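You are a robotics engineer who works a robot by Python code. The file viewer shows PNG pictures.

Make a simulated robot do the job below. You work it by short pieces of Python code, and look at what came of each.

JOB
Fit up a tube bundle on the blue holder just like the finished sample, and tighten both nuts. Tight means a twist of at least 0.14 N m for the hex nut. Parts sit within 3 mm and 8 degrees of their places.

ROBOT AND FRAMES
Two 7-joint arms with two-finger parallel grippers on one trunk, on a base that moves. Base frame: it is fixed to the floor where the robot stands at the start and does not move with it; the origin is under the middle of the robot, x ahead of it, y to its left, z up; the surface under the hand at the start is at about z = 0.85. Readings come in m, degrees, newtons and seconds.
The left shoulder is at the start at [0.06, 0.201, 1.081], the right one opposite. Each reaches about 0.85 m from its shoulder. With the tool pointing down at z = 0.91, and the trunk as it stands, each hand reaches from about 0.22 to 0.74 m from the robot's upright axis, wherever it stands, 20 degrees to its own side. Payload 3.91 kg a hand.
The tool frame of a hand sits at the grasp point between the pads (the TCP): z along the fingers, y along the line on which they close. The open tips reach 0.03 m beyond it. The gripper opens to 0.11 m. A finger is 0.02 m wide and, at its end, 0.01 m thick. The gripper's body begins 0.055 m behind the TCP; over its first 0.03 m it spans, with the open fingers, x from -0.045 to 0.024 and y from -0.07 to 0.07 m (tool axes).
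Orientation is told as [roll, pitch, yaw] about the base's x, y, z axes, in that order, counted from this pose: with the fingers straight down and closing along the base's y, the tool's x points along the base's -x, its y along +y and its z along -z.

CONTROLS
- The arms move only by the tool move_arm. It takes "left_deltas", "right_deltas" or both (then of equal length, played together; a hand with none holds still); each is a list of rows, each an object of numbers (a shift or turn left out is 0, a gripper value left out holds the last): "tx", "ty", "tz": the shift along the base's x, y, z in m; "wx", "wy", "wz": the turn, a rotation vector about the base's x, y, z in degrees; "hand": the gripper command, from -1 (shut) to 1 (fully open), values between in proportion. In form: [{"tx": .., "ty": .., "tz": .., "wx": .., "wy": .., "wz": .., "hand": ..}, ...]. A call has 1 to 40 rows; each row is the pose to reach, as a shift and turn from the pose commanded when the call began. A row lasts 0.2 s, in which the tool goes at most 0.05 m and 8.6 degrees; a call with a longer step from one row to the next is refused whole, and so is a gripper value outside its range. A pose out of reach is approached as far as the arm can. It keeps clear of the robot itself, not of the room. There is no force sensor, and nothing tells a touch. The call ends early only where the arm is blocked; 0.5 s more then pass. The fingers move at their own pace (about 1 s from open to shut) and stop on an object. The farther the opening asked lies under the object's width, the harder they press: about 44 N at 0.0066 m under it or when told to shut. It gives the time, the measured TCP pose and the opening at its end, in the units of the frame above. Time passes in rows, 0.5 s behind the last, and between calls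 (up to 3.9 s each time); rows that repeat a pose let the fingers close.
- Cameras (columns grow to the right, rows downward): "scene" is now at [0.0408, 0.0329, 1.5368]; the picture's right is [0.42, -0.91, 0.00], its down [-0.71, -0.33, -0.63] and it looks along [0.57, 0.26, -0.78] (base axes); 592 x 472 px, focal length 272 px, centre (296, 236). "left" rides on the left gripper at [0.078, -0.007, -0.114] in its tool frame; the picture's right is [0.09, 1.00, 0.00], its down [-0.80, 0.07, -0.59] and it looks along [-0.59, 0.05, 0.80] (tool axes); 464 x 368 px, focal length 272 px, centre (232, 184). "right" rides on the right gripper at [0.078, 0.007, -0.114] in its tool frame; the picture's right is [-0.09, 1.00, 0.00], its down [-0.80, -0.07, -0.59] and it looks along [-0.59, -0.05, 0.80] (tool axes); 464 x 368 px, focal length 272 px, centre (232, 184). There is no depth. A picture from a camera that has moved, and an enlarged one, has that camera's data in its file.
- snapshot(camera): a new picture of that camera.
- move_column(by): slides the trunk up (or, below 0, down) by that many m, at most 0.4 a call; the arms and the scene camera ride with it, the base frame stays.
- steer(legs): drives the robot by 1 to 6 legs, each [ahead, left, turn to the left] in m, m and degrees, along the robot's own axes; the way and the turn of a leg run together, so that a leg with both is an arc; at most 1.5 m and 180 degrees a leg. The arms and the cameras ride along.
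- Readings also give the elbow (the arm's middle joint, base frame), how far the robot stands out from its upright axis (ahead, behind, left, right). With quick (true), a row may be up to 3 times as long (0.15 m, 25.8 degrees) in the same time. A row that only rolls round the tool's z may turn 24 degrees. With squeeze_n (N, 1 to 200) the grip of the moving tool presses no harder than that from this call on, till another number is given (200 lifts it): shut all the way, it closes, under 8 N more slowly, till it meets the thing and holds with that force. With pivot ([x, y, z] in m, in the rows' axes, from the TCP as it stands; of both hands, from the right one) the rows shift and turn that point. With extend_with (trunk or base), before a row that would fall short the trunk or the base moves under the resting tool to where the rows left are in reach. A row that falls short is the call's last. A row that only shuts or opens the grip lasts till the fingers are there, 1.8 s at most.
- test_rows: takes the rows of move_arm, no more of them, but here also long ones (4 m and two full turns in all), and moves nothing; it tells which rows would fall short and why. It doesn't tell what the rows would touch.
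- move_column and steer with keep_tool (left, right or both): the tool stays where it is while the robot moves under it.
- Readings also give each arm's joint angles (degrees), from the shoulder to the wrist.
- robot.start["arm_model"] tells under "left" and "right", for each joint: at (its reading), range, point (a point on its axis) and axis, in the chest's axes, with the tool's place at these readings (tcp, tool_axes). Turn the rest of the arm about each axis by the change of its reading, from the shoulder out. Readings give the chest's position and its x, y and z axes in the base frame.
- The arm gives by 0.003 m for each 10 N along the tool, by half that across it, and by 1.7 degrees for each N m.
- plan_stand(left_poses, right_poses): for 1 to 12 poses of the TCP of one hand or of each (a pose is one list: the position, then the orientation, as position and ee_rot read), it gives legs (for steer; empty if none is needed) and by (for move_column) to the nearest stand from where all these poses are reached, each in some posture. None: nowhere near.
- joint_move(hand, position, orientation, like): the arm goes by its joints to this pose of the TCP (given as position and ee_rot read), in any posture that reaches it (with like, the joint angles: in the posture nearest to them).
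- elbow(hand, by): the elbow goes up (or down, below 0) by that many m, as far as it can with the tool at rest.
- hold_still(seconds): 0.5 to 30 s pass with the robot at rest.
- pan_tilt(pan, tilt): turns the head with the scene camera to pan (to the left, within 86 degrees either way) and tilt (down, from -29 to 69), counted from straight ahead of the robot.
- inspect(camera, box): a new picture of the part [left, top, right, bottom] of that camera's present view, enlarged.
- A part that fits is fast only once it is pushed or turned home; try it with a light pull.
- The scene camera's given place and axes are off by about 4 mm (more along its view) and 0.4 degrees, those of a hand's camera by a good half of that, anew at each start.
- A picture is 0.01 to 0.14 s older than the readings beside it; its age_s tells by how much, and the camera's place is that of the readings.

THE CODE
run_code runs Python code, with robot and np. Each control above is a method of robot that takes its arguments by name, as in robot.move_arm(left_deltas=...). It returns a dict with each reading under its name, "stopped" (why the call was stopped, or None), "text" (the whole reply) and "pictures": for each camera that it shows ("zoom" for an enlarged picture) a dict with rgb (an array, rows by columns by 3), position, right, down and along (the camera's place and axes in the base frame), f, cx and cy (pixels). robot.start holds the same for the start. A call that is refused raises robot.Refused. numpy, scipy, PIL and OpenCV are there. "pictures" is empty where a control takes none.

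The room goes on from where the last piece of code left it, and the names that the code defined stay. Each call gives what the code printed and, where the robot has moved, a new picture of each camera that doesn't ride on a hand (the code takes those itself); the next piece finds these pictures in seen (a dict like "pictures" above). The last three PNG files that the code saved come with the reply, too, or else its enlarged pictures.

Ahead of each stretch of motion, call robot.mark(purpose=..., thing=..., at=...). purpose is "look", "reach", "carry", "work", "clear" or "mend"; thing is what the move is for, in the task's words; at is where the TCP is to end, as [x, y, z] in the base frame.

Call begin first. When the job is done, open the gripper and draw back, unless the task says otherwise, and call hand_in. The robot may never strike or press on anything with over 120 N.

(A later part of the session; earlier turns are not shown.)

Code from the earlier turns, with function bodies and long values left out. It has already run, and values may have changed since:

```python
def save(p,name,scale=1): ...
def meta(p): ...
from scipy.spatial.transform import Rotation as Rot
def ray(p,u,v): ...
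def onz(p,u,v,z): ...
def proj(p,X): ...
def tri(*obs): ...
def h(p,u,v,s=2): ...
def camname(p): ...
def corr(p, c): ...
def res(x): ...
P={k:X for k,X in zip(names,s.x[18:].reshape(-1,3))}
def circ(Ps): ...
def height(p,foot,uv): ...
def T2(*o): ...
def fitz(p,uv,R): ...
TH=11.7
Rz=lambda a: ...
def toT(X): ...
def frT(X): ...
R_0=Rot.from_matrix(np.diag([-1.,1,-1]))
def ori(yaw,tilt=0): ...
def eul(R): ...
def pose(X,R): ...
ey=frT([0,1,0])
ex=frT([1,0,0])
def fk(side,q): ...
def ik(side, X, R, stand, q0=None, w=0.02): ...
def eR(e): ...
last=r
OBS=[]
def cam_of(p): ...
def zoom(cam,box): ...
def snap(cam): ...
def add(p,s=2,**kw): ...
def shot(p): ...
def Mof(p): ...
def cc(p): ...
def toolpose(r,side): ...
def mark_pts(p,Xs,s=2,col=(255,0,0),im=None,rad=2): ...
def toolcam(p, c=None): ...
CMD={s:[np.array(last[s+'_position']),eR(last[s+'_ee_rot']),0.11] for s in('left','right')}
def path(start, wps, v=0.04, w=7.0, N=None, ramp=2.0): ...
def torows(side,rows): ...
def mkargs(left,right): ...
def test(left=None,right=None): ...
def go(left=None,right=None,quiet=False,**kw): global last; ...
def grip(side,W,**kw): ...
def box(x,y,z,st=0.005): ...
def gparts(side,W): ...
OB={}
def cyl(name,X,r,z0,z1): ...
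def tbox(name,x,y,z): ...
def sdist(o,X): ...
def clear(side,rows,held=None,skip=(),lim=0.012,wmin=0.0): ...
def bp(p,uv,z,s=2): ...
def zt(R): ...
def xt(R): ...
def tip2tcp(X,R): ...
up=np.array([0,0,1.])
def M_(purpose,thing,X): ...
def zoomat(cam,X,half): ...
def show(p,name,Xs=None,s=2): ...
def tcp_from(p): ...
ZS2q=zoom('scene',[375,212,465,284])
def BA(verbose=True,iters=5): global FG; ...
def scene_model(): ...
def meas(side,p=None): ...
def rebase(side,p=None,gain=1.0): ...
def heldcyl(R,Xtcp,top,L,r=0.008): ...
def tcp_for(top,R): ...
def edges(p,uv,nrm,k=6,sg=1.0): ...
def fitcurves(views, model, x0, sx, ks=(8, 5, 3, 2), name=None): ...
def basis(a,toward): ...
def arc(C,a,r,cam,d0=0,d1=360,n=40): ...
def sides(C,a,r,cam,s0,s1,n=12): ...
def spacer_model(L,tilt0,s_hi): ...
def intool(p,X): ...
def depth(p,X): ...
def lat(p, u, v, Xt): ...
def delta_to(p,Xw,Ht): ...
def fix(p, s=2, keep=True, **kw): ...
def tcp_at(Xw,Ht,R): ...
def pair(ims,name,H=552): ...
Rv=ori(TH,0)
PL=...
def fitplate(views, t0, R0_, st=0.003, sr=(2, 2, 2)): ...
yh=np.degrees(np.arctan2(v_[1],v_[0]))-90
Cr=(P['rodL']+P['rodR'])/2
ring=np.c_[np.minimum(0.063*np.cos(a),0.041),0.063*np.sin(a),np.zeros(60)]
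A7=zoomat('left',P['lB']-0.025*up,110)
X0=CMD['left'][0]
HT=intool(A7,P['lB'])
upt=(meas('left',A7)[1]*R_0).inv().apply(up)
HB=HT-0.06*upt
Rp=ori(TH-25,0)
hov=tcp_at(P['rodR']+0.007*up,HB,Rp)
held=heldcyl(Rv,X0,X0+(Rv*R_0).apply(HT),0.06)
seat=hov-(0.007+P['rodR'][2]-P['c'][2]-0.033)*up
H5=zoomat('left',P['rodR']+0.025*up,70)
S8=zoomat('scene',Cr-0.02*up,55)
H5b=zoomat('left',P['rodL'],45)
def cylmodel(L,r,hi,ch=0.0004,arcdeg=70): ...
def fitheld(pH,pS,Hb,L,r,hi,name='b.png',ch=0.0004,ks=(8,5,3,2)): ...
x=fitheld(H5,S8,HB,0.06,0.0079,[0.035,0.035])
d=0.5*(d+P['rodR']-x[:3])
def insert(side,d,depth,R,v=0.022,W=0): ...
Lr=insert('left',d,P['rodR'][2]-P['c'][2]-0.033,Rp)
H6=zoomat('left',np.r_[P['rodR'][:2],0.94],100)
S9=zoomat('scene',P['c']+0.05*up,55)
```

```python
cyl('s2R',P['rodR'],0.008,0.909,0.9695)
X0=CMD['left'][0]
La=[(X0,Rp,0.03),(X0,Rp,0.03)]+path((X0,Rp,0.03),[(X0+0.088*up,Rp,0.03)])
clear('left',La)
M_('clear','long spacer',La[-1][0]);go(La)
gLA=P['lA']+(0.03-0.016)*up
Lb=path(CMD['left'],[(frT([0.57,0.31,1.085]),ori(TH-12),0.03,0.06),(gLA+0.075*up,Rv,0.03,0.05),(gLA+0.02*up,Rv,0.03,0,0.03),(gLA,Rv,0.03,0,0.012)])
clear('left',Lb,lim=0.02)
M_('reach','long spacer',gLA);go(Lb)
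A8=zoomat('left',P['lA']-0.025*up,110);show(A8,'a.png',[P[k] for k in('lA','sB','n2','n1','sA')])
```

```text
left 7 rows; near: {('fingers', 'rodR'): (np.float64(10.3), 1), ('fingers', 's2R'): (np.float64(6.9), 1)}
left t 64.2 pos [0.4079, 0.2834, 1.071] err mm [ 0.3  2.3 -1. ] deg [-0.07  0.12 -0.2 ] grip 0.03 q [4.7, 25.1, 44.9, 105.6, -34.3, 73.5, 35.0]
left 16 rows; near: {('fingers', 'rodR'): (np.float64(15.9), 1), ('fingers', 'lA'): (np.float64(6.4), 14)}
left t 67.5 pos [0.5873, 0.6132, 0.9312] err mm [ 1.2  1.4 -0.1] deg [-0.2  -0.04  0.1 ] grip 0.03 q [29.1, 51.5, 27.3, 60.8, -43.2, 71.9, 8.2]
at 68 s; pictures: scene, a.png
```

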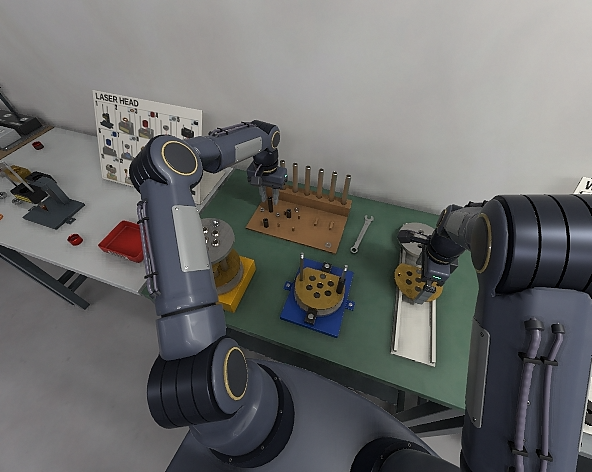

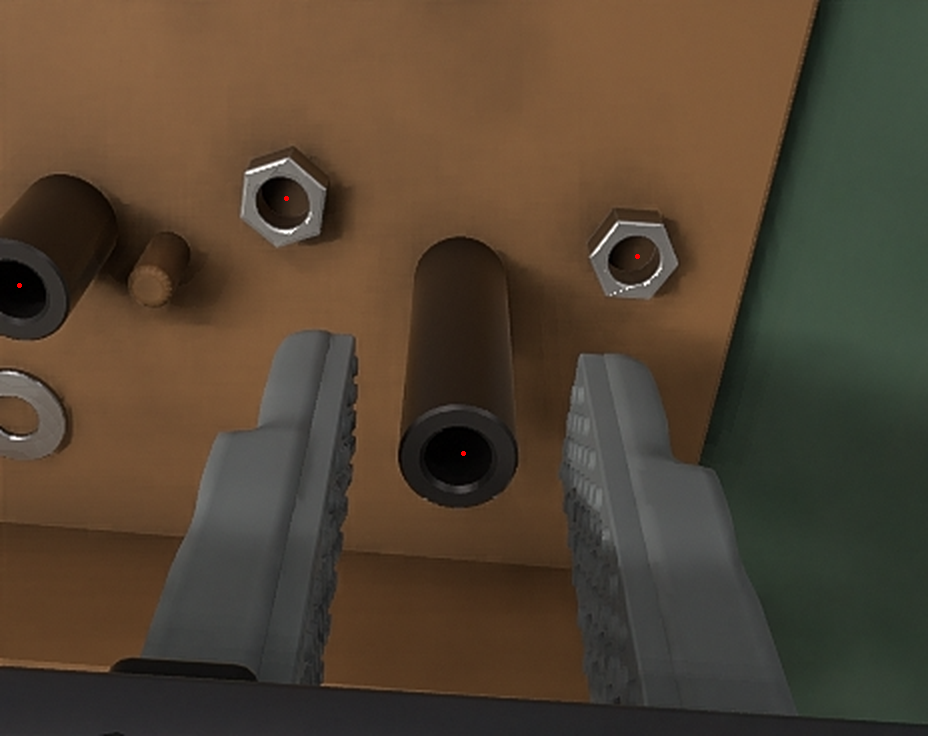

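```python
fix(A8,lA=(458.5,458),n1=(283.5,203),n2=(633.5,261),sB=(17,289));rebase('left',A8)
HT=intool(A8,P['lA']);print(HT)
X0=CMD['left'][0]+HT[1]*ey
HT[1]=0;upt=(meas('left',A8)[1]*R_0).inv().apply(up);HB=HT-0.06*upt;HB[1]=0
go([(X0,Rv,0.024),(X0,Rv,0.0),(X0,Rv,0.0)])
del OB['lA']
Rp=ori(TH-15,0)
hov=tcp_at(P['rodL']+0.007*up,HB,Rp)
Lr=path(CMD['left'],[(X0+0.022*up,Rv,0,0.0,0.012),(X0+0.08*up,Rv,0,0.04,0.03),(X0+0.2*up-0.12*ex-0.10*ey,ori(TH-7),0,0.08),(hov+0.025*up,Rp,0,0.025),(hov,Rp,0,0,0.012)])
held=heldcyl(Rv,X0,X0+(Rv*R_0).apply(HT),0.06)
clear('left',Lr,held,wmin=0.016)
seat=hov-(0.007+P['rodR'][2]-P['c'][2]-0.033)*up
M_('carry','long spacer',seat)
go(Lr)
H7=zoomat('left',P['rodL']+0.025*up,70)
H7b=zoomat('left',P['rodR'],90);show(H7b,'a.png',[P[k] for k in('rodR','hexfar','scrR')])
S10=zoomat('scene',Cr-0.02*up,55);show(S10,'b.png',[P['rodR'],P['rodL']])
```

```text
fix [ 0.65 -0.45 -0.47  0.22  0.04 -0.17] res 0.4
left settled err [0.3 0.7 0.1] deg [-0.15 -0.09  0.12] total [-0.7 -1.8  2.3]
[ 0.0005 -0.0005  0.0141]
left t 69.2 pos [0.5877, 0.6128, 0.9316] err mm [1.2 0.8 0.1] deg [-0.26  0.25  0.1 ] grip 0.0148 q [29.0, 51.7, 27.4, 60.4, -43.0, 72.2, 8.1]
left 17 rows; near: {('held', 'table'): (np.float64(4.3), 1), ('held', 'tray'): (np.float64(0.3), 1), ('held', 'rodL'): (np.float64(7.8), 17)}
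left t 72.9 pos [0.3848, 0.3784, 1.1069] err mm [-1.  -0.9 -1.2] deg [0.02 0.4  0.  ] grip 0.0148 q [18.0, 8.6, 41.7, 107.6, -24.8, 76.0, 22.8]
at 73 s; pictures: scene, a.png, b.png
```

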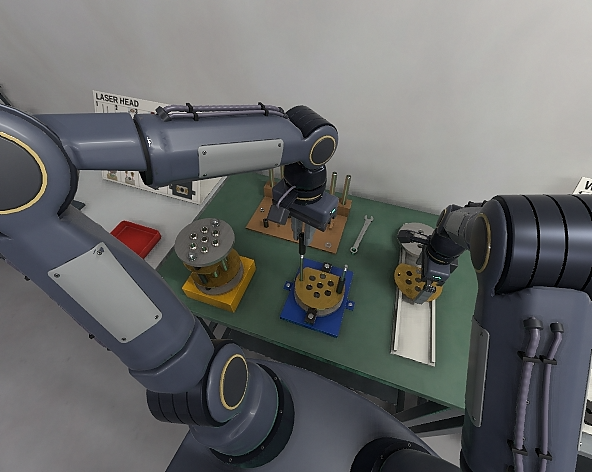

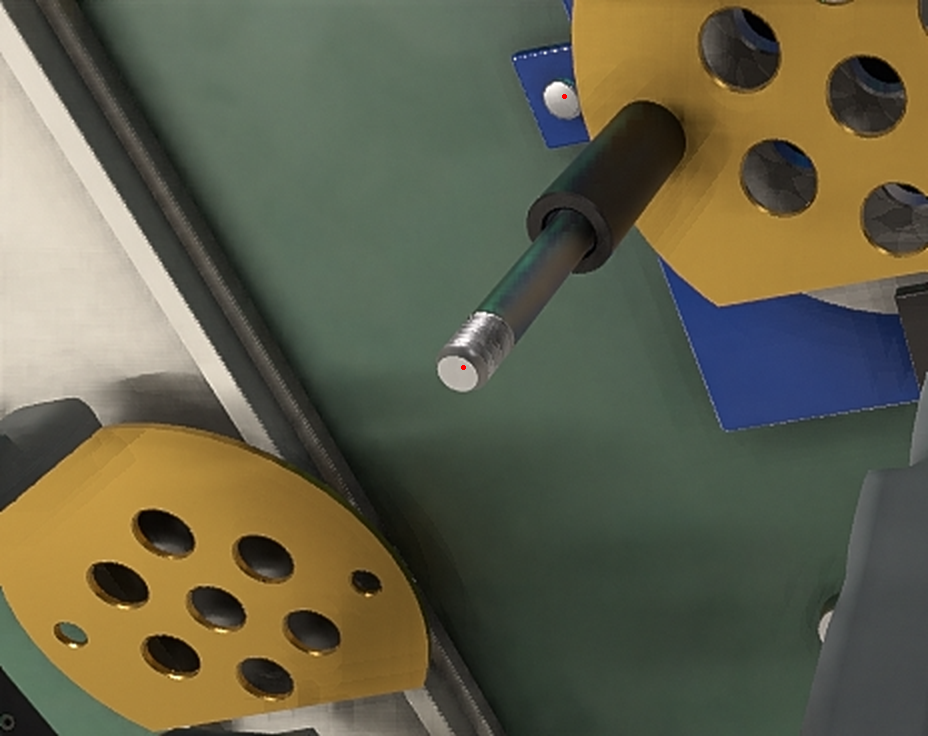

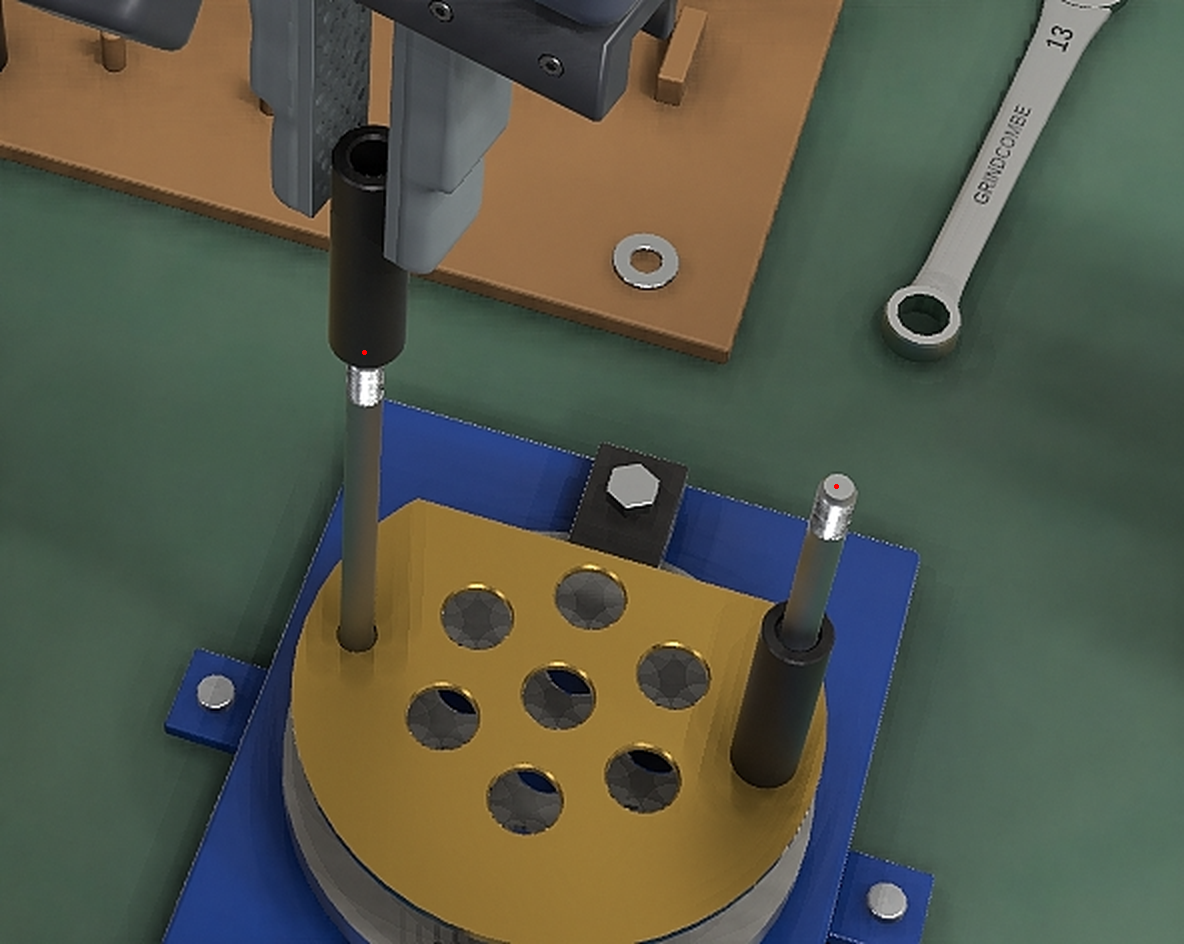

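```python
fix(S10,rodR=(838.5,487),scrL=(215.5,691),scrR=(886.5,901),hexfar=(632.5,485.5),w1=(645.5,260.5))
fix(H7b,rodR=(458,374),scrR=(561,100),b2c=(216,609),b2L=(366,582.5),b2R=(71,635))
x=fitheld(H7,S10,HB,0.06,0.0079,[0.035,0.02],name=None)
d=delta_to(H7,P['rodL'],HB);print(toT(d)*1000,toT(P['rodL']-x[:3])*1000)
```

```text
fix [-0.2   0.    0.18  0.1   0.21 -0.34] res 0.7
fix [ 0.75 -1.01  0.36 -0.4   0.23 -0.04] res 0.6
bottom [0.384  0.3785 1.0346] vs hand model [-0.39  0.08  0.79] tilt [ 0.2  -0.11] sd [0.16 0.07 0.36] e 0.23
[ 1.0188  0.6791 -6.8165] [ 1.4093  0.5984 -7.6105]
at 73 s; pictures: none, as the robot has not moved
```

```python
rebase('left',H7)
d=0.5*(d+P['rodL']-x[:3])
Lr=insert('left',d,P['rodR'][2]-P['c'][2]-0.0333,Rp)
go(Lr)
H8=zoomat('left',np.r_[P['rodL'][:2],0.94],100);S11=zoomat('scene',P['c']+0.05*up,55);pair([H8,S11],'a.png',400)
```

```text
left settled err [-0.7 -0.9 -0.2] deg [ 0.02  0.16 -0.06] total [-1.3 -2.7  2.2]
left t 75.5 pos [0.3883, 0.3796, 0.9817] err mm [ 2.1  0.3 -1.7] deg [-0.08  0.31  0.  ] grip 0.0148 q [19.3, 21.7, 37.0, 119.9, -39.8, 56.1, 33.9]
at 75 s; pictures: scene, a.png
```

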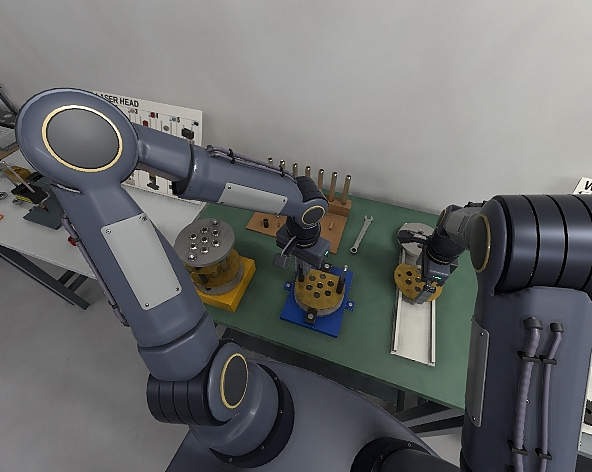

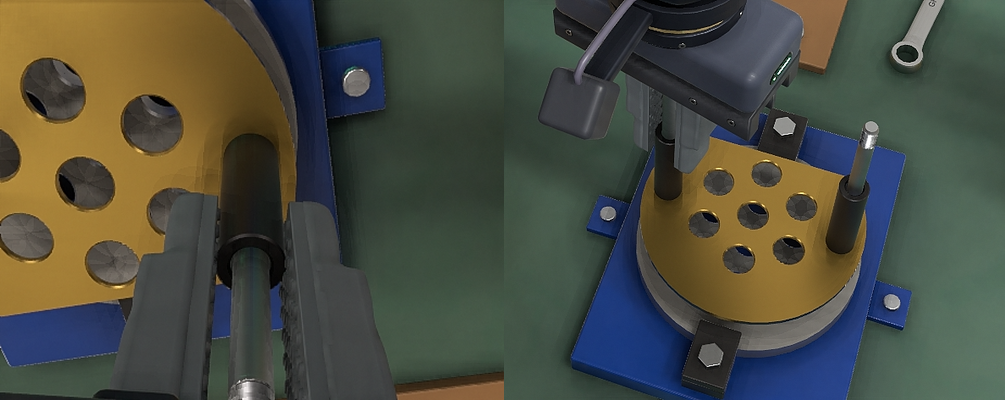

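```python
cyl('s2L',P['rodL'],0.008,0.909,0.9695)
X0=CMD['left'][0]
La=[(X0,Rp,0.03),(X0,Rp,0.03)]+path((X0,Rp,0.03),[(X0+0.088*up,Rp,0.03)])
clear('left',La)
M_('clear','long spacer',La[-1][0]);go(La)
gSB=P['sB']+(0.03-0.010)*up
Lb=path(CMD['left'],[(frT([0.60,0.36,1.075]),ori(TH-5),0.03,0.06),(gSB+0.075*up,Rv,0.03,0.05),(gSB+0.02*up,Rv,0.03,0,0.03),(gSB,Rv,0.03,0,0.012)])
clear('left',Lb,lim=0.015)
v_=P['b2L']-P['b2R'];yb2=np.degrees(np.arctan2(v_[1],v_[0]))-90;eb2=Rz(yb2).apply([1,0,0]);Rb2=ori(yb2-90-0.15);print(yb2)
gB2=P['b2c']-0.011*eb2;gB2[2]=P['b2c'][2]-0.0062+0.03
Rr=path(CMD['right'],[(gB2,Rb2,0.11)],v=0.006)
Rr=[tuple(CMD['right'])]*(len(Lb)-len(Rr))+Rr
M_('reach','second baffle',gB2);go(Lb,Rr)
go(None,[(gB2,Rb2,0.0)])
B8=zoom('right',[40,20,424,325]);show(B8,'a.png',[P[k] for k in('b2c','b2L','b2R')])
A9=zoomat('left',P['sB']-0.01*up,110);show(A9,'b.png',[P[k] for k in('sB','n2','n1','sA','p1','p2')])
```

```text
left 7 rows; near: {('fingers', 'rodL'): (np.float64(10.5), 1), ('fingers', 's2L'): (np.float64(7.0), 1), ('body', 'rodL'): (np.float64(11.4), 1)}
left t 77.9 pos [0.3868, 0.38, 1.0685] err mm [ 0.6  0.7 -2.9] deg [-0.08  0.41  0.  ] grip 0.03 q [19.4, 11.7, 41.2, 112.2, -28.1, 69.5, 25.0]
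left 13 rows; near: {('fingers', 'sB'): (np.float64(6.3), 12), ('fingers', 'peg3'): (np.float64(3.3), 13), ('fingers', 'n1'): (np.float64(12.8), 13)}
12.883104845086692
left t 80.9 pos [0.5966, 0.5471, 0.9072] err mm [ 2.2  1.3 -0.6] deg [-0.2  -0.04 -0.3 ] grip 0.03 q [24.2, 53.5, 26.7, 66.4, -45.0, 67.6, 17.2]
right t 80.9 pos [0.5519, 0.1122, 0.8968] err mm [-2.5  0.3  0. ] deg [ 0.17  0.14 -0.13] grip 0.1098 q [-38.8, 56.1, -41.6, 91.7, 19.3, 46.3, 80.3]
right t 82.2 pos [0.5518, 0.1123, 0.8965] err mm [-2.6  0.4 -0.3] deg [ 0.08  0.12 -0.13] grip 0.1037 q [-38.8, 56.0, -41.5, 91.9, 19.4, 46.0, 80.3]
at 82 s; pictures: scene, a.png, b.png
```

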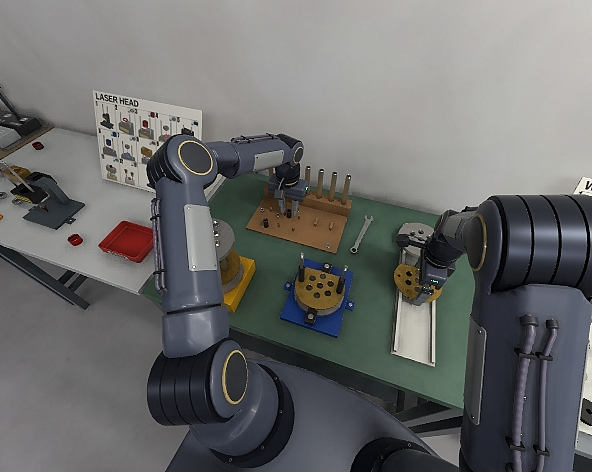

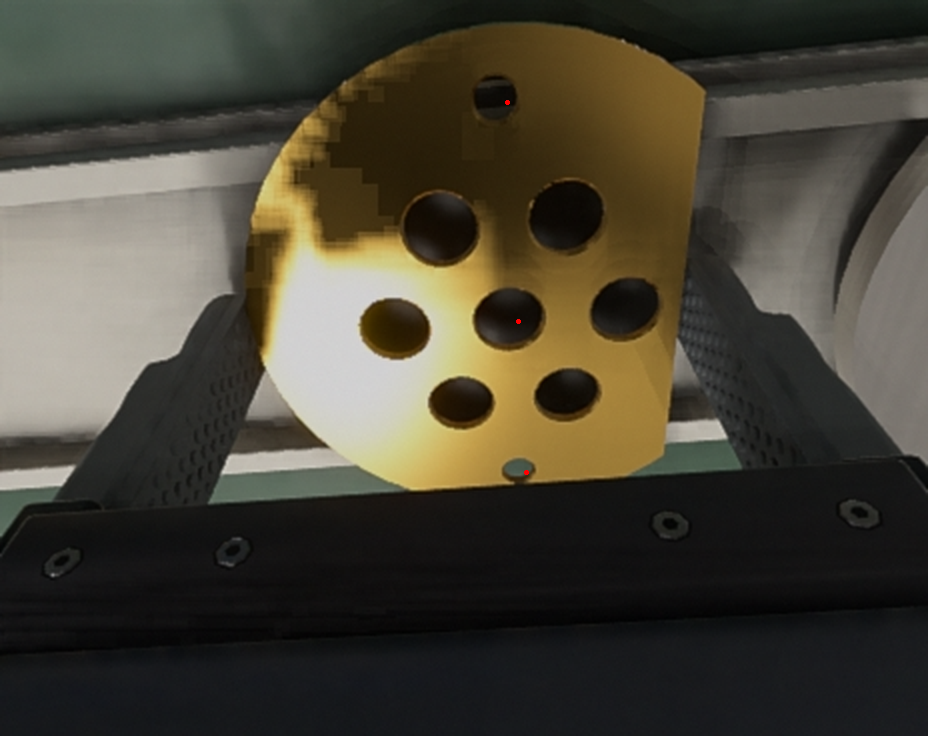

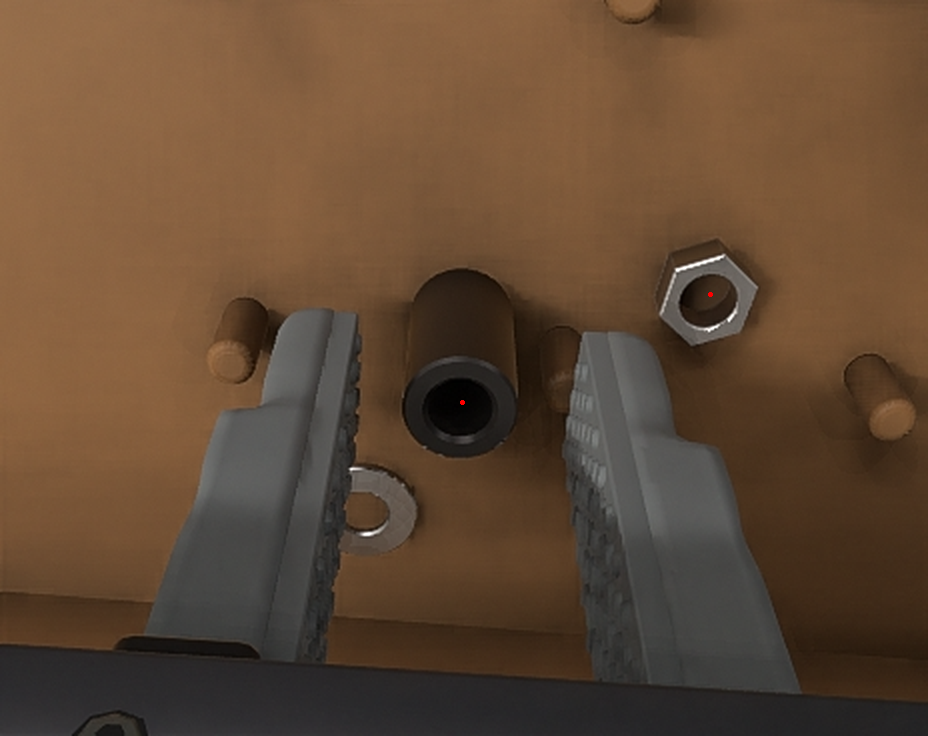

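```python
fix(A9,sB=(460,409),n1=(708.5,299.5));rebase('left',A9)
Rpl0=(ori(-90)*R_0).inv()
tB,RB=fitplate([(toolcam(B8),dict(c=(509.5,319),f=(625,309),n=(395,328.5),L=(495,99.5),R=(519,470),fL=(566,216.5),nL=(440,228),fR=(567.5,394),nR=(461.5,402.5)))],np.array([0,.011,.0238]),Rpl0,sr=(1,1,1))
print(tB)
rebase('right',B8,0.5)
v_=P['rodL']-P['rodR'];yh=np.degrees(np.arctan2(v_[1],v_[0]))-90;Cr=(P['rodL']+P['rodR'])/2
Rh=ori(yh+90-0.15)
hovB=tcp_at(Cr+(0.003+0.006)*up,tB,Rh)
X0=CMD['right'][0]
Rr=path(CMD['right'],[(X0+0.035*up,Rb2,0,0.0,0.018),(frT([0.555,0.01,1.00]),ori(yh-45),0,0.05),(frT([0.51,0.08,1.085]),ori(yh+15),0,0.06),(hovB+0.028*up,Rh,0,0.028,0.035),(hovB,Rh,0,0,0.012)],w=7.5)
heldB=np.vstack([tB+RB.apply(ring*s_-[0,0,z]) for s_ in(1,.8,.5) for z in(0,0.003)])
cyl('tsheet',P['tsc'],0.065,0.87,P['tsc'][2])
clear('right',Rr,heldB,wmin=0.104,lim=0.02)
seatB=hovB-(0.009+P['rodL'][2]-P['c'][2]-0.096)*up
test(None,Rr+path((hovB,Rh,0),[(seatB,Rh,0)]))
print(last['left_elbow'])
```

```text
fix [ 0.43 -0.78  0.34  0.08  0.    0.07] res 0.6
left settled err [ 1.7  1.3 -1. ] deg [-0.2  -0.04 -0.22] total [ 0.3 -1.4  1.2]
plate res 1.2 turn [ 0.06 -0.55 -0.37]
[-0.0001  0.0108  0.0242]
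right settled err [-2.2  0.2 -0.8] deg [ 0.04  0.04 -0.13] total [-1.3 -0.1  0.8]
right 31 rows; near: {('fingers', 'table'): (np.float64(14.0), 1), ('fingers', 'rack'): (np.float64(8.5), 1), ('held', 'table'): (np.float64(16.2), 1), ('held', 'rack'): (np.float64(10.8), 1), ('held', 'rodL'): (np.float64(6.5), 31), ('held', 'rodR'): (np.float64(5.5), 31)}
every row is in reach
[0.3032, 0.5735, 1.2325]
at 82 s; pictures: scene
```

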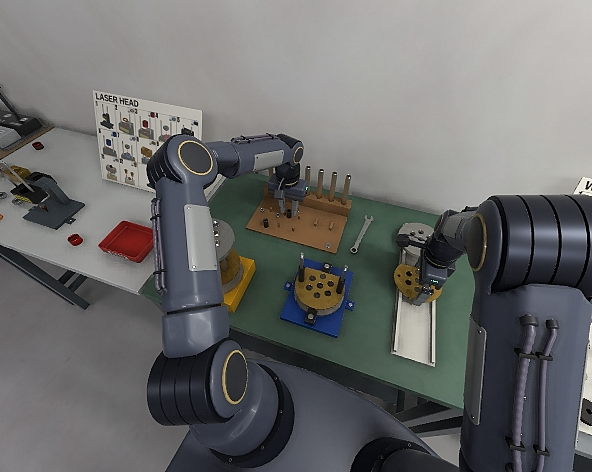

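```python
M_('carry','second baffle',seatB)
go(None,Rr)
B9z=zoom('right',[195,0,315,95]);show(B9z,'a.png',[P[k] for k in('rodR',)])
B9y=zoom('right',[60,55,330,225]);show(B9y,'b.png',[P[k] for k in('w1','hexnear','hexfar')])
S12=zoomat('scene',Cr,55);show(S12,'c.png',[P[k] for k in('rodR','rodL','scrL','p1','p2')])
```

```text
right t 88.9 pos [0.406, 0.3314, 1.0609] err mm [ 0.1 -1.1  0.7] deg [-0.24 -0.35 -0.27] grip 0.1037 q [-48.8, 43.5, 0.4, 82.1, -14.4, 70.3, -39.5]
at 89 s; pictures: scene, a.png, b.png, c.png
```

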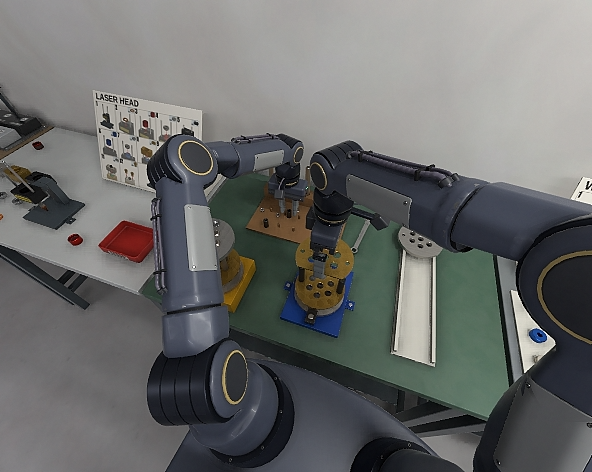

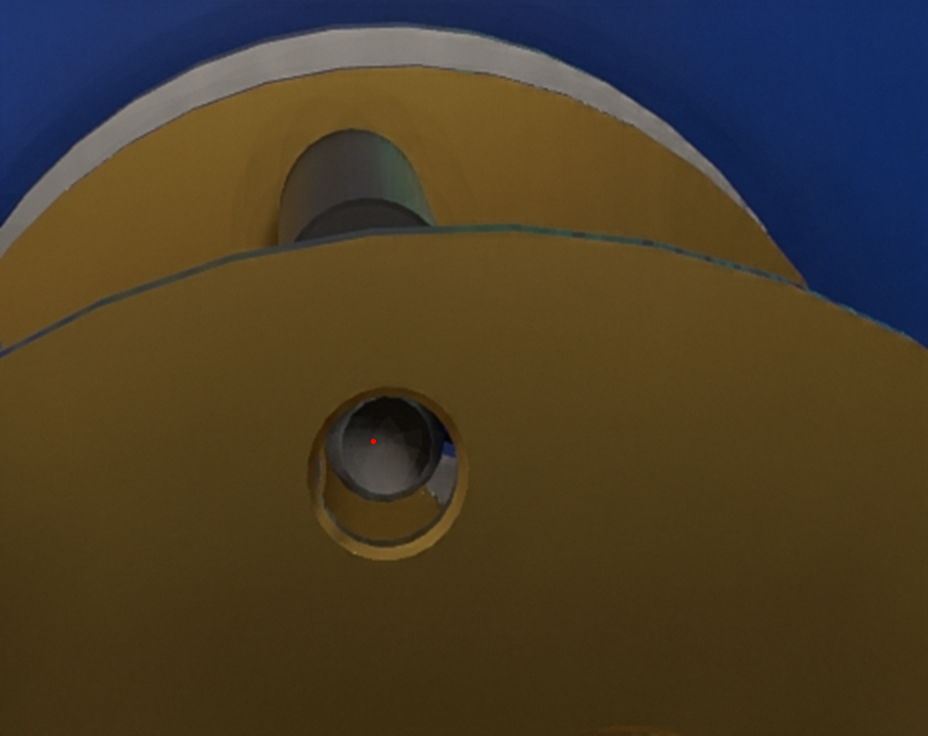

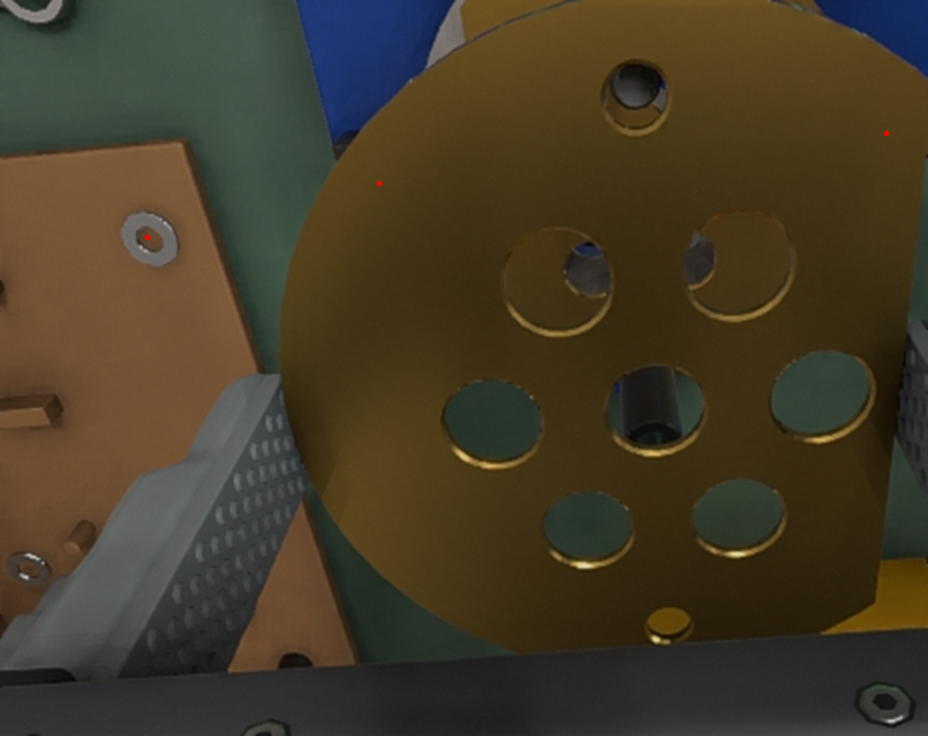

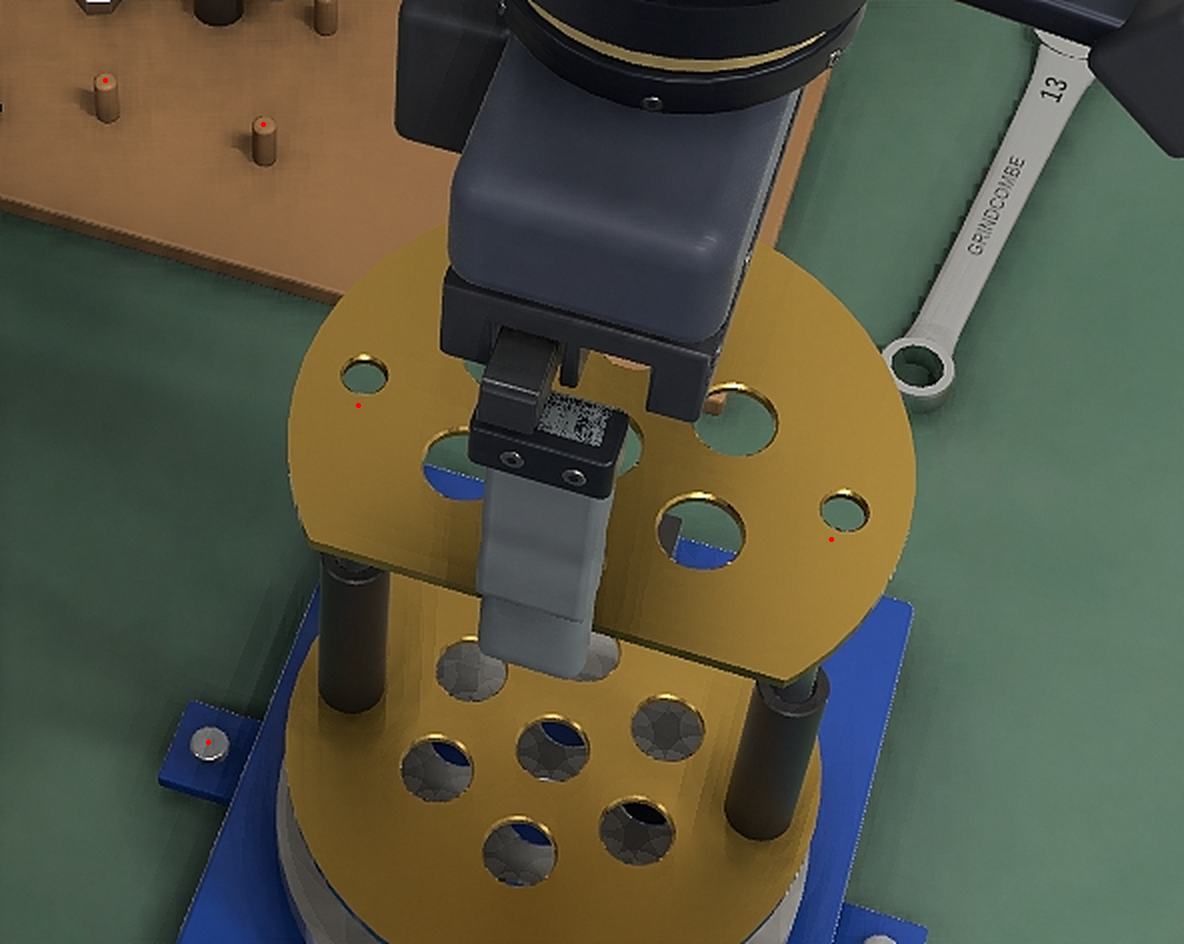

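```python
fix(S12,scrL=(209,743.5),p1=(105,81.5),p2=(263.5,124.5))
OBS.append(('rodR',B9z,386.5/2,446/2))
fix(B9y,w1=(150,238.5))
rebase('right',B9z)
T,R=meas('right',B9z);t0=T+(R*R_0).apply(tB);R0w=R*R_0*RB
oh=dict(c=(655.5,410.5),f=(822,396.5),n=(492.5,423.5),fL=(739,265.5),nL=(557.5,282),fR=(739,517.5),nR=(587.5,530),R=(668.5,625.5))
for views in ([(cc(B9y),oh),(cc(B9z),dict(L=(387.5,474)))],[(cc(B9y),oh),(cc(B9z),dict(L=(387.5,474))),(cc(S12),dict(R=(364.5,373.5),L=(844.5,510)))]):
    t,Rw=fitplate(views,t0,R0w,sr=(.7,.7,.7))
    print((t-t0)*1000,eul(Rw),[(toT(P['rod'+k]-t-Rw.apply(list(PL[j])+[0]))*1000).round(2) for k,j in ('LR','RL')])
```

```text
fix [-0.01 -0.04  0.13 -0.03  0.13  0.21] res 0.3
fix [-0.8  -0.22 -0.19 -0.2   0.07 -0.18] res 0.3
right settled err [ 0.3 -0.4  0.5] deg [-0.01 -0.29 -0.22] total [-1.  -0.5  1.3]
plate res 1.3 turn [-0.39 -0.06 -0.12]
[-0.0253 -0.0512  0.5124] [  -0.0855    0.3288 -168.5002] [array([ -0.41,   0.41, -10.04]), array([-0.2,  0.5, -9.9])]
plate res 3.1 turn [-0.73 -0.18 -0.18]
[ 0.0925 -0.3068  1.1813] [   0.2651    0.3768 -168.5562] [array([ -0.52,   0.68, -10.41]), array([ -0.21,   0.77, -10.87])]
at 89 s; pictures: none, as the robot has not moved
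```

```python
d=frT([-0.00035,0.00055,-0.0071])
Rr=insert('right',d,P['rodR'][2]-P['c'][2]-0.0933,Rh,v=0.018)
go(None,Rr)
B10=zoom('right',[60,0,400,270]);S13=zoomat('scene',P['c']+0.08*up,55);pair([B10,S13],'a.png',450)
```

```text
right t 91.0 pos [0.4054, 0.3316, 0.9951] err mm [-0.4 -1.  -1.2] deg [-0.35 -0.28 -0.17] grip 0.1037 q [-48.3, 48.4, -1.4, 87.2, -14.8, 60.3, -39.0]
at 91 s; pictures: scene, a.png
```

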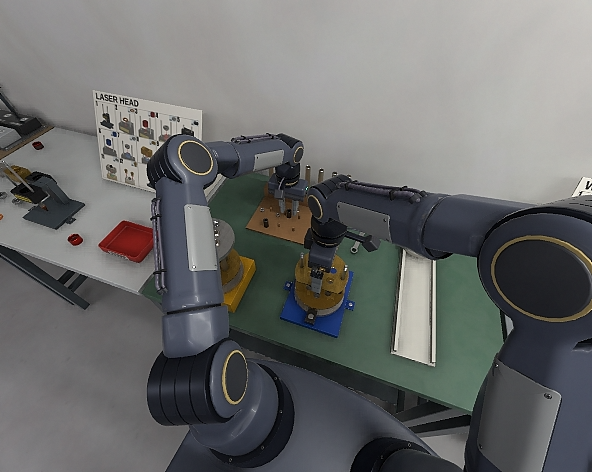

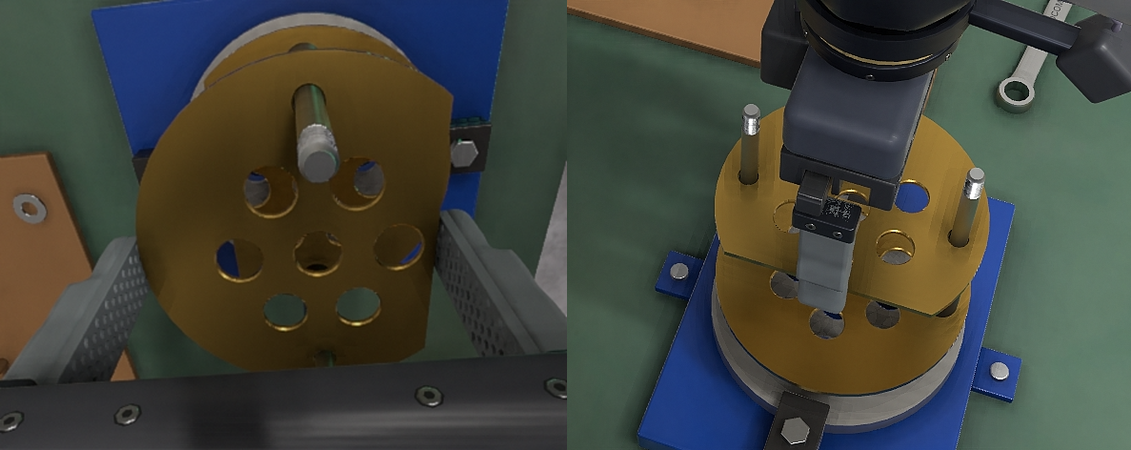

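```python
v_=P['tsL']-P['tsR'];yt=np.degrees(np.arctan2(v_[1],v_[0]))-90;Ct=(P['tsL']+P['tsR']+P['tsc'])/3;print(yt,Ct)
loc=lambda X:(Rz(-yt).apply(X-Ct)*1000).round(1)
print('left rail',[loc(x) for x in bp(ZS2q,[(355,672),(390,678),(370,490),(402,515),(401,146),(430,149)],Ct[2]-0.010)])
print('right rail',[loc(x) for x in bp(ZS2q,[(756,603),(793,590),(756,772),(793,781),(793,229)],Ct[2]-0.010)])
print('rim',[(round(np.linalg.norm(loc(x)[:2]),1)) for x in bp(ZS2q,[(308,290),(520,138),(896,420),(660,583),(400,497),(790,232)],Ct[2])])
for dz in (0.008,0.010,0.012): print('bottom rim',dz,[(round(np.linalg.norm(loc(x)[:2]),1)) for x in bp(ZS2q,[(660,609),(500,570),(400,513)],Ct[2]-dz)])
```

```text
12.977605174173618 [0.7037 0.1472 0.8804]
left rail [array([-99.5,  44.5, -10. ]), array([-98.7,  37.1, -10. ]), array([-48.5,  44.8, -10. ]), array([-53.4,  37.4, -10. ]), array([ 59.8,  44.9, -10. ]), array([ 61. ,  38.1, -10. ])]
right rail [array([-54.1, -38.7, -10. ]), array([-47.9, -46.5, -10. ]), array([-99.4, -39. , -10. ]), array([-99.3, -46.5, -10. ]), array([ 61.2, -46.4, -10. ])]
rim [np.float64(65.1), np.float64(64.4), np.float64(64.8), np.float64(64.9), np.float64(69.8), np.float64(65.3)]
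bottom rim 0.008 [np.float64(66.2), np.float64(65.7), np.float64(66.8)]
bottom rim 0.01 [np.float64(64.8), np.float64(64.1), np.float64(65.1)]
bottom rim 0.012 [np.float64(63.5), np.float64(62.4), np.float64(63.5)]
at 91 s; pictures: none, as the robot has not moved
```

```python
cyl('baf2',Cr,0.045,0.969,0.9725)
X0=CMD['right'][0]
Ra=[(X0,Rh,0.11),(X0,Rh,0.11)]+path((X0,Rh,0.11),[(X0+0.04*up,Rh,0.11,0.02,0.02),(X0+0.05*up-0.11*ey,Rh,0.11)])
clear('right',Ra,lim=0.02)
M_('clear','second baffle',Ra[-1][0]);go(None,Ra)
eyt=Rz(yt).apply([0,1,0]);TL=12
RtL=ori(yt-90,TL);RtR=ori(yt+90,TL)
def gsheet(side,d,z):
    R=RtL if side=='left' else RtR;sg_=1 if side=='left' else -1
    c=Ct+sg_*d*eyt;c[2]=z;return tip2tcp(c+0.010*xt(R),R)
preR=gsheet('right',0.047,Ct[2]+0.012)
Rr=path(CMD['right'],[(frT([0.66,-0.03,1.01]),ori(yt+90,8),0.11,0.08),(preR+0.025*up,RtR,0.11,0.02),(preR,RtR,0.11,0,0.012)])
clear('right',Rr,lim=0.02)
HT=intool(A9,P['sB']);print(HT)
X0=CMD['left'][0]+HT[1]*ey
HT[1]=0;upt=(meas('left',A9)[1]*R_0).inv().apply(up);HB=HT-0.03*upt;HB[1]=0
del OB['sB']
Rp=ori(TH-25,0)
hov=tcp_at(P['rodR']+0.007*up,HB,Rp)
Lr=path((X0,Rv,0),[(X0+0.06*up,Rv,0,0.03,0.025),(X0+0.2*up-0.12*ex-0.10*ey,ori(TH-12),0,0.08),(hov+0.025*up,Rp,0,0.025),(hov,Rp,0,0,0.012)])
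held=heldcyl(Rv,X0,X0+(Rv*R_0).apply(HT),0.03)
clear('left',Lr,held,wmin=0.016)
test(Lr,Rr)
S14=zoomat('scene',P['c']+0.08*up,55);show(S14,'a.png',[Cr*[1,1,0]+[0,0,P['c'][2]+0.096]+Rz(yh).apply(list(PL[k])+[0]) for k in PL],s=1)
```

```text
right 9 rows; near: {('fingers', 'baf2'): (np.float64(-0.7), 1)}
right t 93.6 pos [0.4269, 0.2241, 1.0462] err mm [-1.2 -0.8 -0.1] deg [ 0.18  0.14 -0.17] grip 0.1099 q [-39.6, 32.0, -2.1, 97.4, -16.2, 63.9, -48.9]
right 13 rows; near: {('fingers', 'tsheet'): (np.float64(14.1), 13)}
[ 0.0019 -0.0009  0.019 ]
left 16 rows; near: {('fingers', 'peg3'): (np.float64(5.4), 1), ('held', 'table'): (np.float64(6.3), 1), ('held', 'tray'): (np.float64(2.3), 1), ('held', 'peg3'): (np.float64(4.8), 1), ('held', 'rodR'): (np.float64(7.7), 16)}
every row is in reach
at 94 s; pictures: scene, a.png
```

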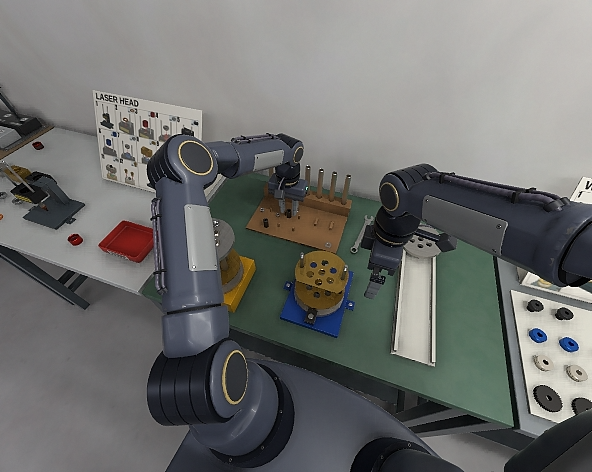

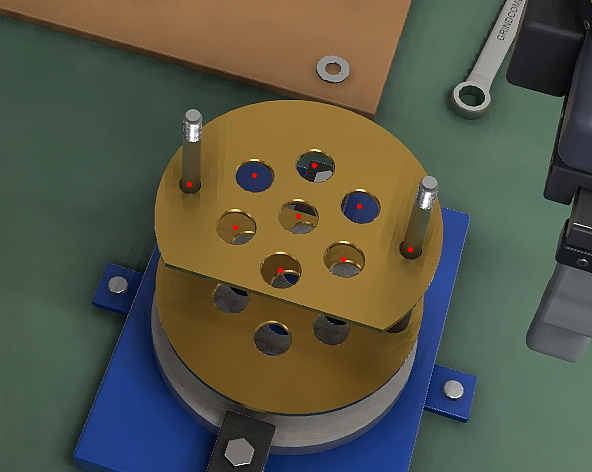

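```python
M_('reach','short spacer',X0)
go([(X0,Rv,0.024),(X0,Rv,0.0),(X0,Rv,0.0)])
seat=hov-(0.007+P['rodR'][2]-P['c'][2]-0.096)*up
M_('carry','short spacer',seat)
Lr=path(CMD['left'],[(X0+0.06*up,Rv,0,0.03,0.025),(X0+0.2*up-0.12*ex-0.10*ey,ori(TH-12),0,0.08),(hov+0.025*up,Rp,0,0.025),(hov,Rp,0,0,0.012)])
go(Lr,Rr)
H9=zoomat('left',P['rodR']+0.015*up,70)
H9b=zoom('left',[200,0,464,210]);show(H9b,'a.png',[P[k] for k in('rodL','rodR','hexfar','w1')])
S15=zoomat('scene',Cr-0.02*up,55);show(S15,'b.png',[P['rodR'],P['rodL']])
```

```text
left t 95.2 pos [0.5957, 0.5458, 0.9062] err mm [-0.6 -0.5 -0.6] deg [-0.33  0.14 -0.2 ] grip 0.0147 q [24.1, 53.6, 26.8, 66.1, -44.8, 68.0, 17.1]
left t 99.4 pos [0.4059, 0.2827, 1.0842] err mm [-1.3  1.7  1.2] deg [-0.29  0.07  0.  ] grip 0.0147 q [4.0, 23.6, 44.9, 104.4, -32.5, 75.2, 34.2]
right t 99.4 pos [0.7186, 0.0855, 0.9185] err mm [ 0.8 -0.3 -1.2] deg [-0.37 -0.19  0.1 ] grip 0.1099 q [-2.0, 67.7, -0.6, 39.4, -8.1, 74.6, -92.9]
at 99 s; pictures: scene, a.png, b.png
```

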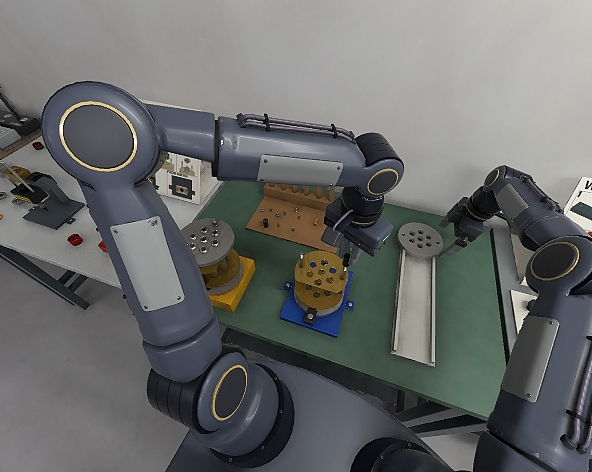

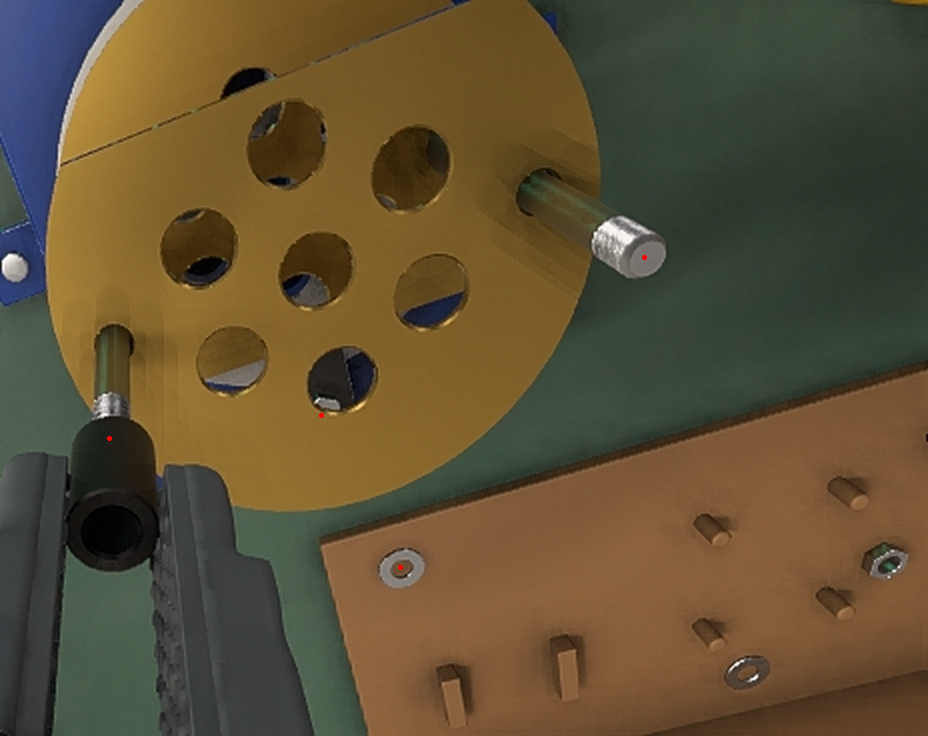

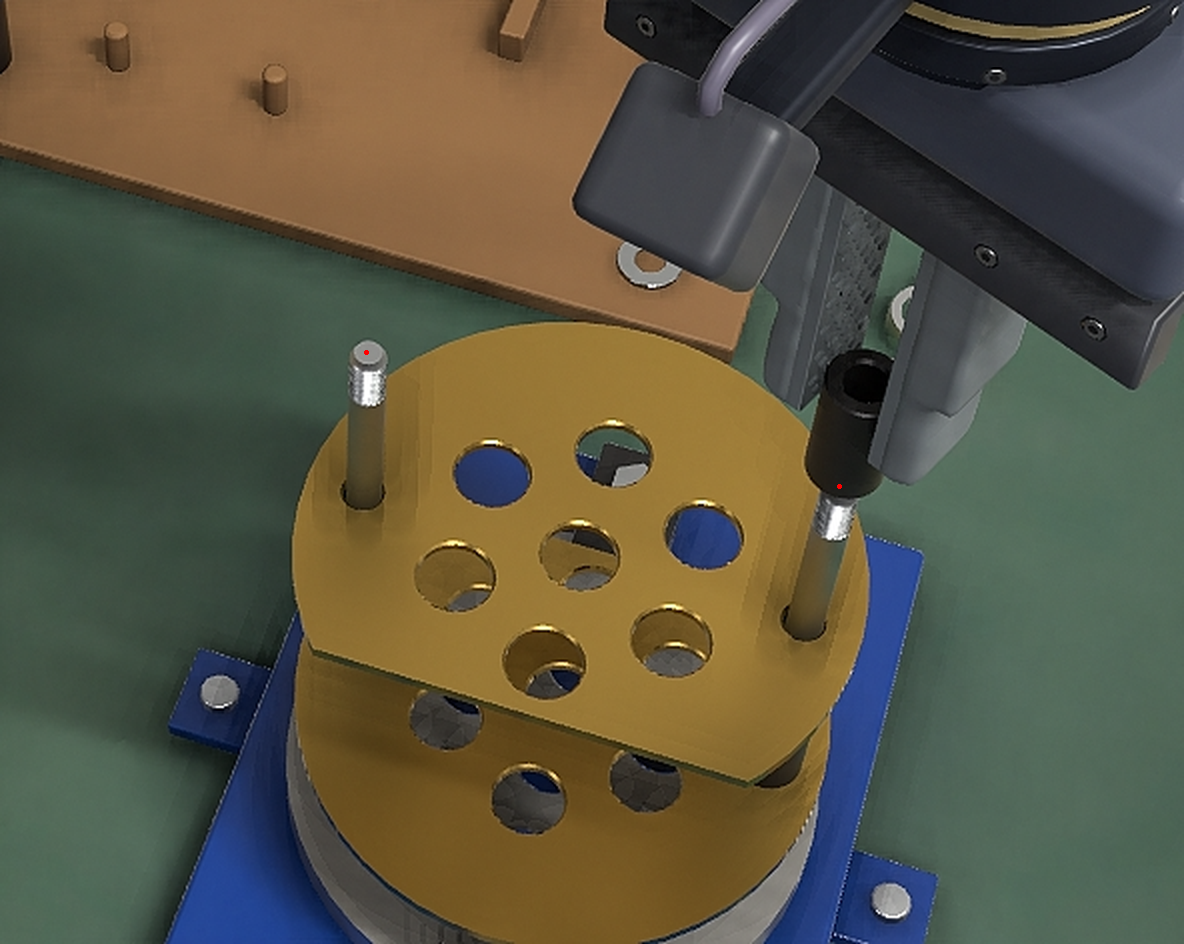

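```python
fix(S15,rodL=(368,352.5),scrL=(219.5,690.5),scrR=(891,901),p1=(116.5,30.5),p2=(274.5,73.5))
fix(H9b,rodL=(646.5,258.5),w1=(402,568),scrR=(14,268),n1=(888.5,564.5),p1=(858,501.5),p2=(721,538))
add(H9b,w2=(747,672.5))
x=fitheld(H9,S15,HB,0.03,0.0079,[0.012,0.010],name=None)
d=delta_to(H9,P['rodR'],HB);print(toT(d)*1000,toT(P['rodR']-x[:3])*1000)
```

```text
fix [-0.11  0.21  0.04  0.3  -0.04 -0.27] res 0.9
fix [-0.32 -0.01 -0.09 -0.27  0.32 -0.11] res 1.2
bottom [0.4047 0.2819 1.0352] vs hand model [ 0.53 -0.15 -0.46] tilt [ 0.41 -0.05] sd [0.22 0.08 0.47] e 0.19
[ 1.0707 -0.6545 -8.7606] [ 0.5384 -0.5026 -8.3013]
at 99 s; pictures: none, as the robot has not moved
```

```python
rebase('left',H9)
d=0.5*(d+P['rodR']-x[:3])
Lr=insert('left',d,P['rodR'][2]-P['c'][2]-0.0963,Rp,v=0.018)
go(Lr)
H10=zoomat('left',np.r_[P['rodR'][:2],0.99],100);S16=zoomat('scene',P['c']+0.1*up,55);pair([H10,S16],'a.png',400)
```

```text
left settled err [-1.1  0.7  1.8] deg [-0.29  0.06 -0.11] total [-0.8 -0.7  3. ]
left t 101.5 pos [0.4063, 0.2807, 1.0217] err mm [-0.7 -0.6 -0.2] deg [-0.29  0.07  0.1 ] grip 0.0147 q [4.6, 29.3, 42.1, 110.4, -39.0, 66.1, 38.8]
at 102 s; pictures: scene, a.png
```

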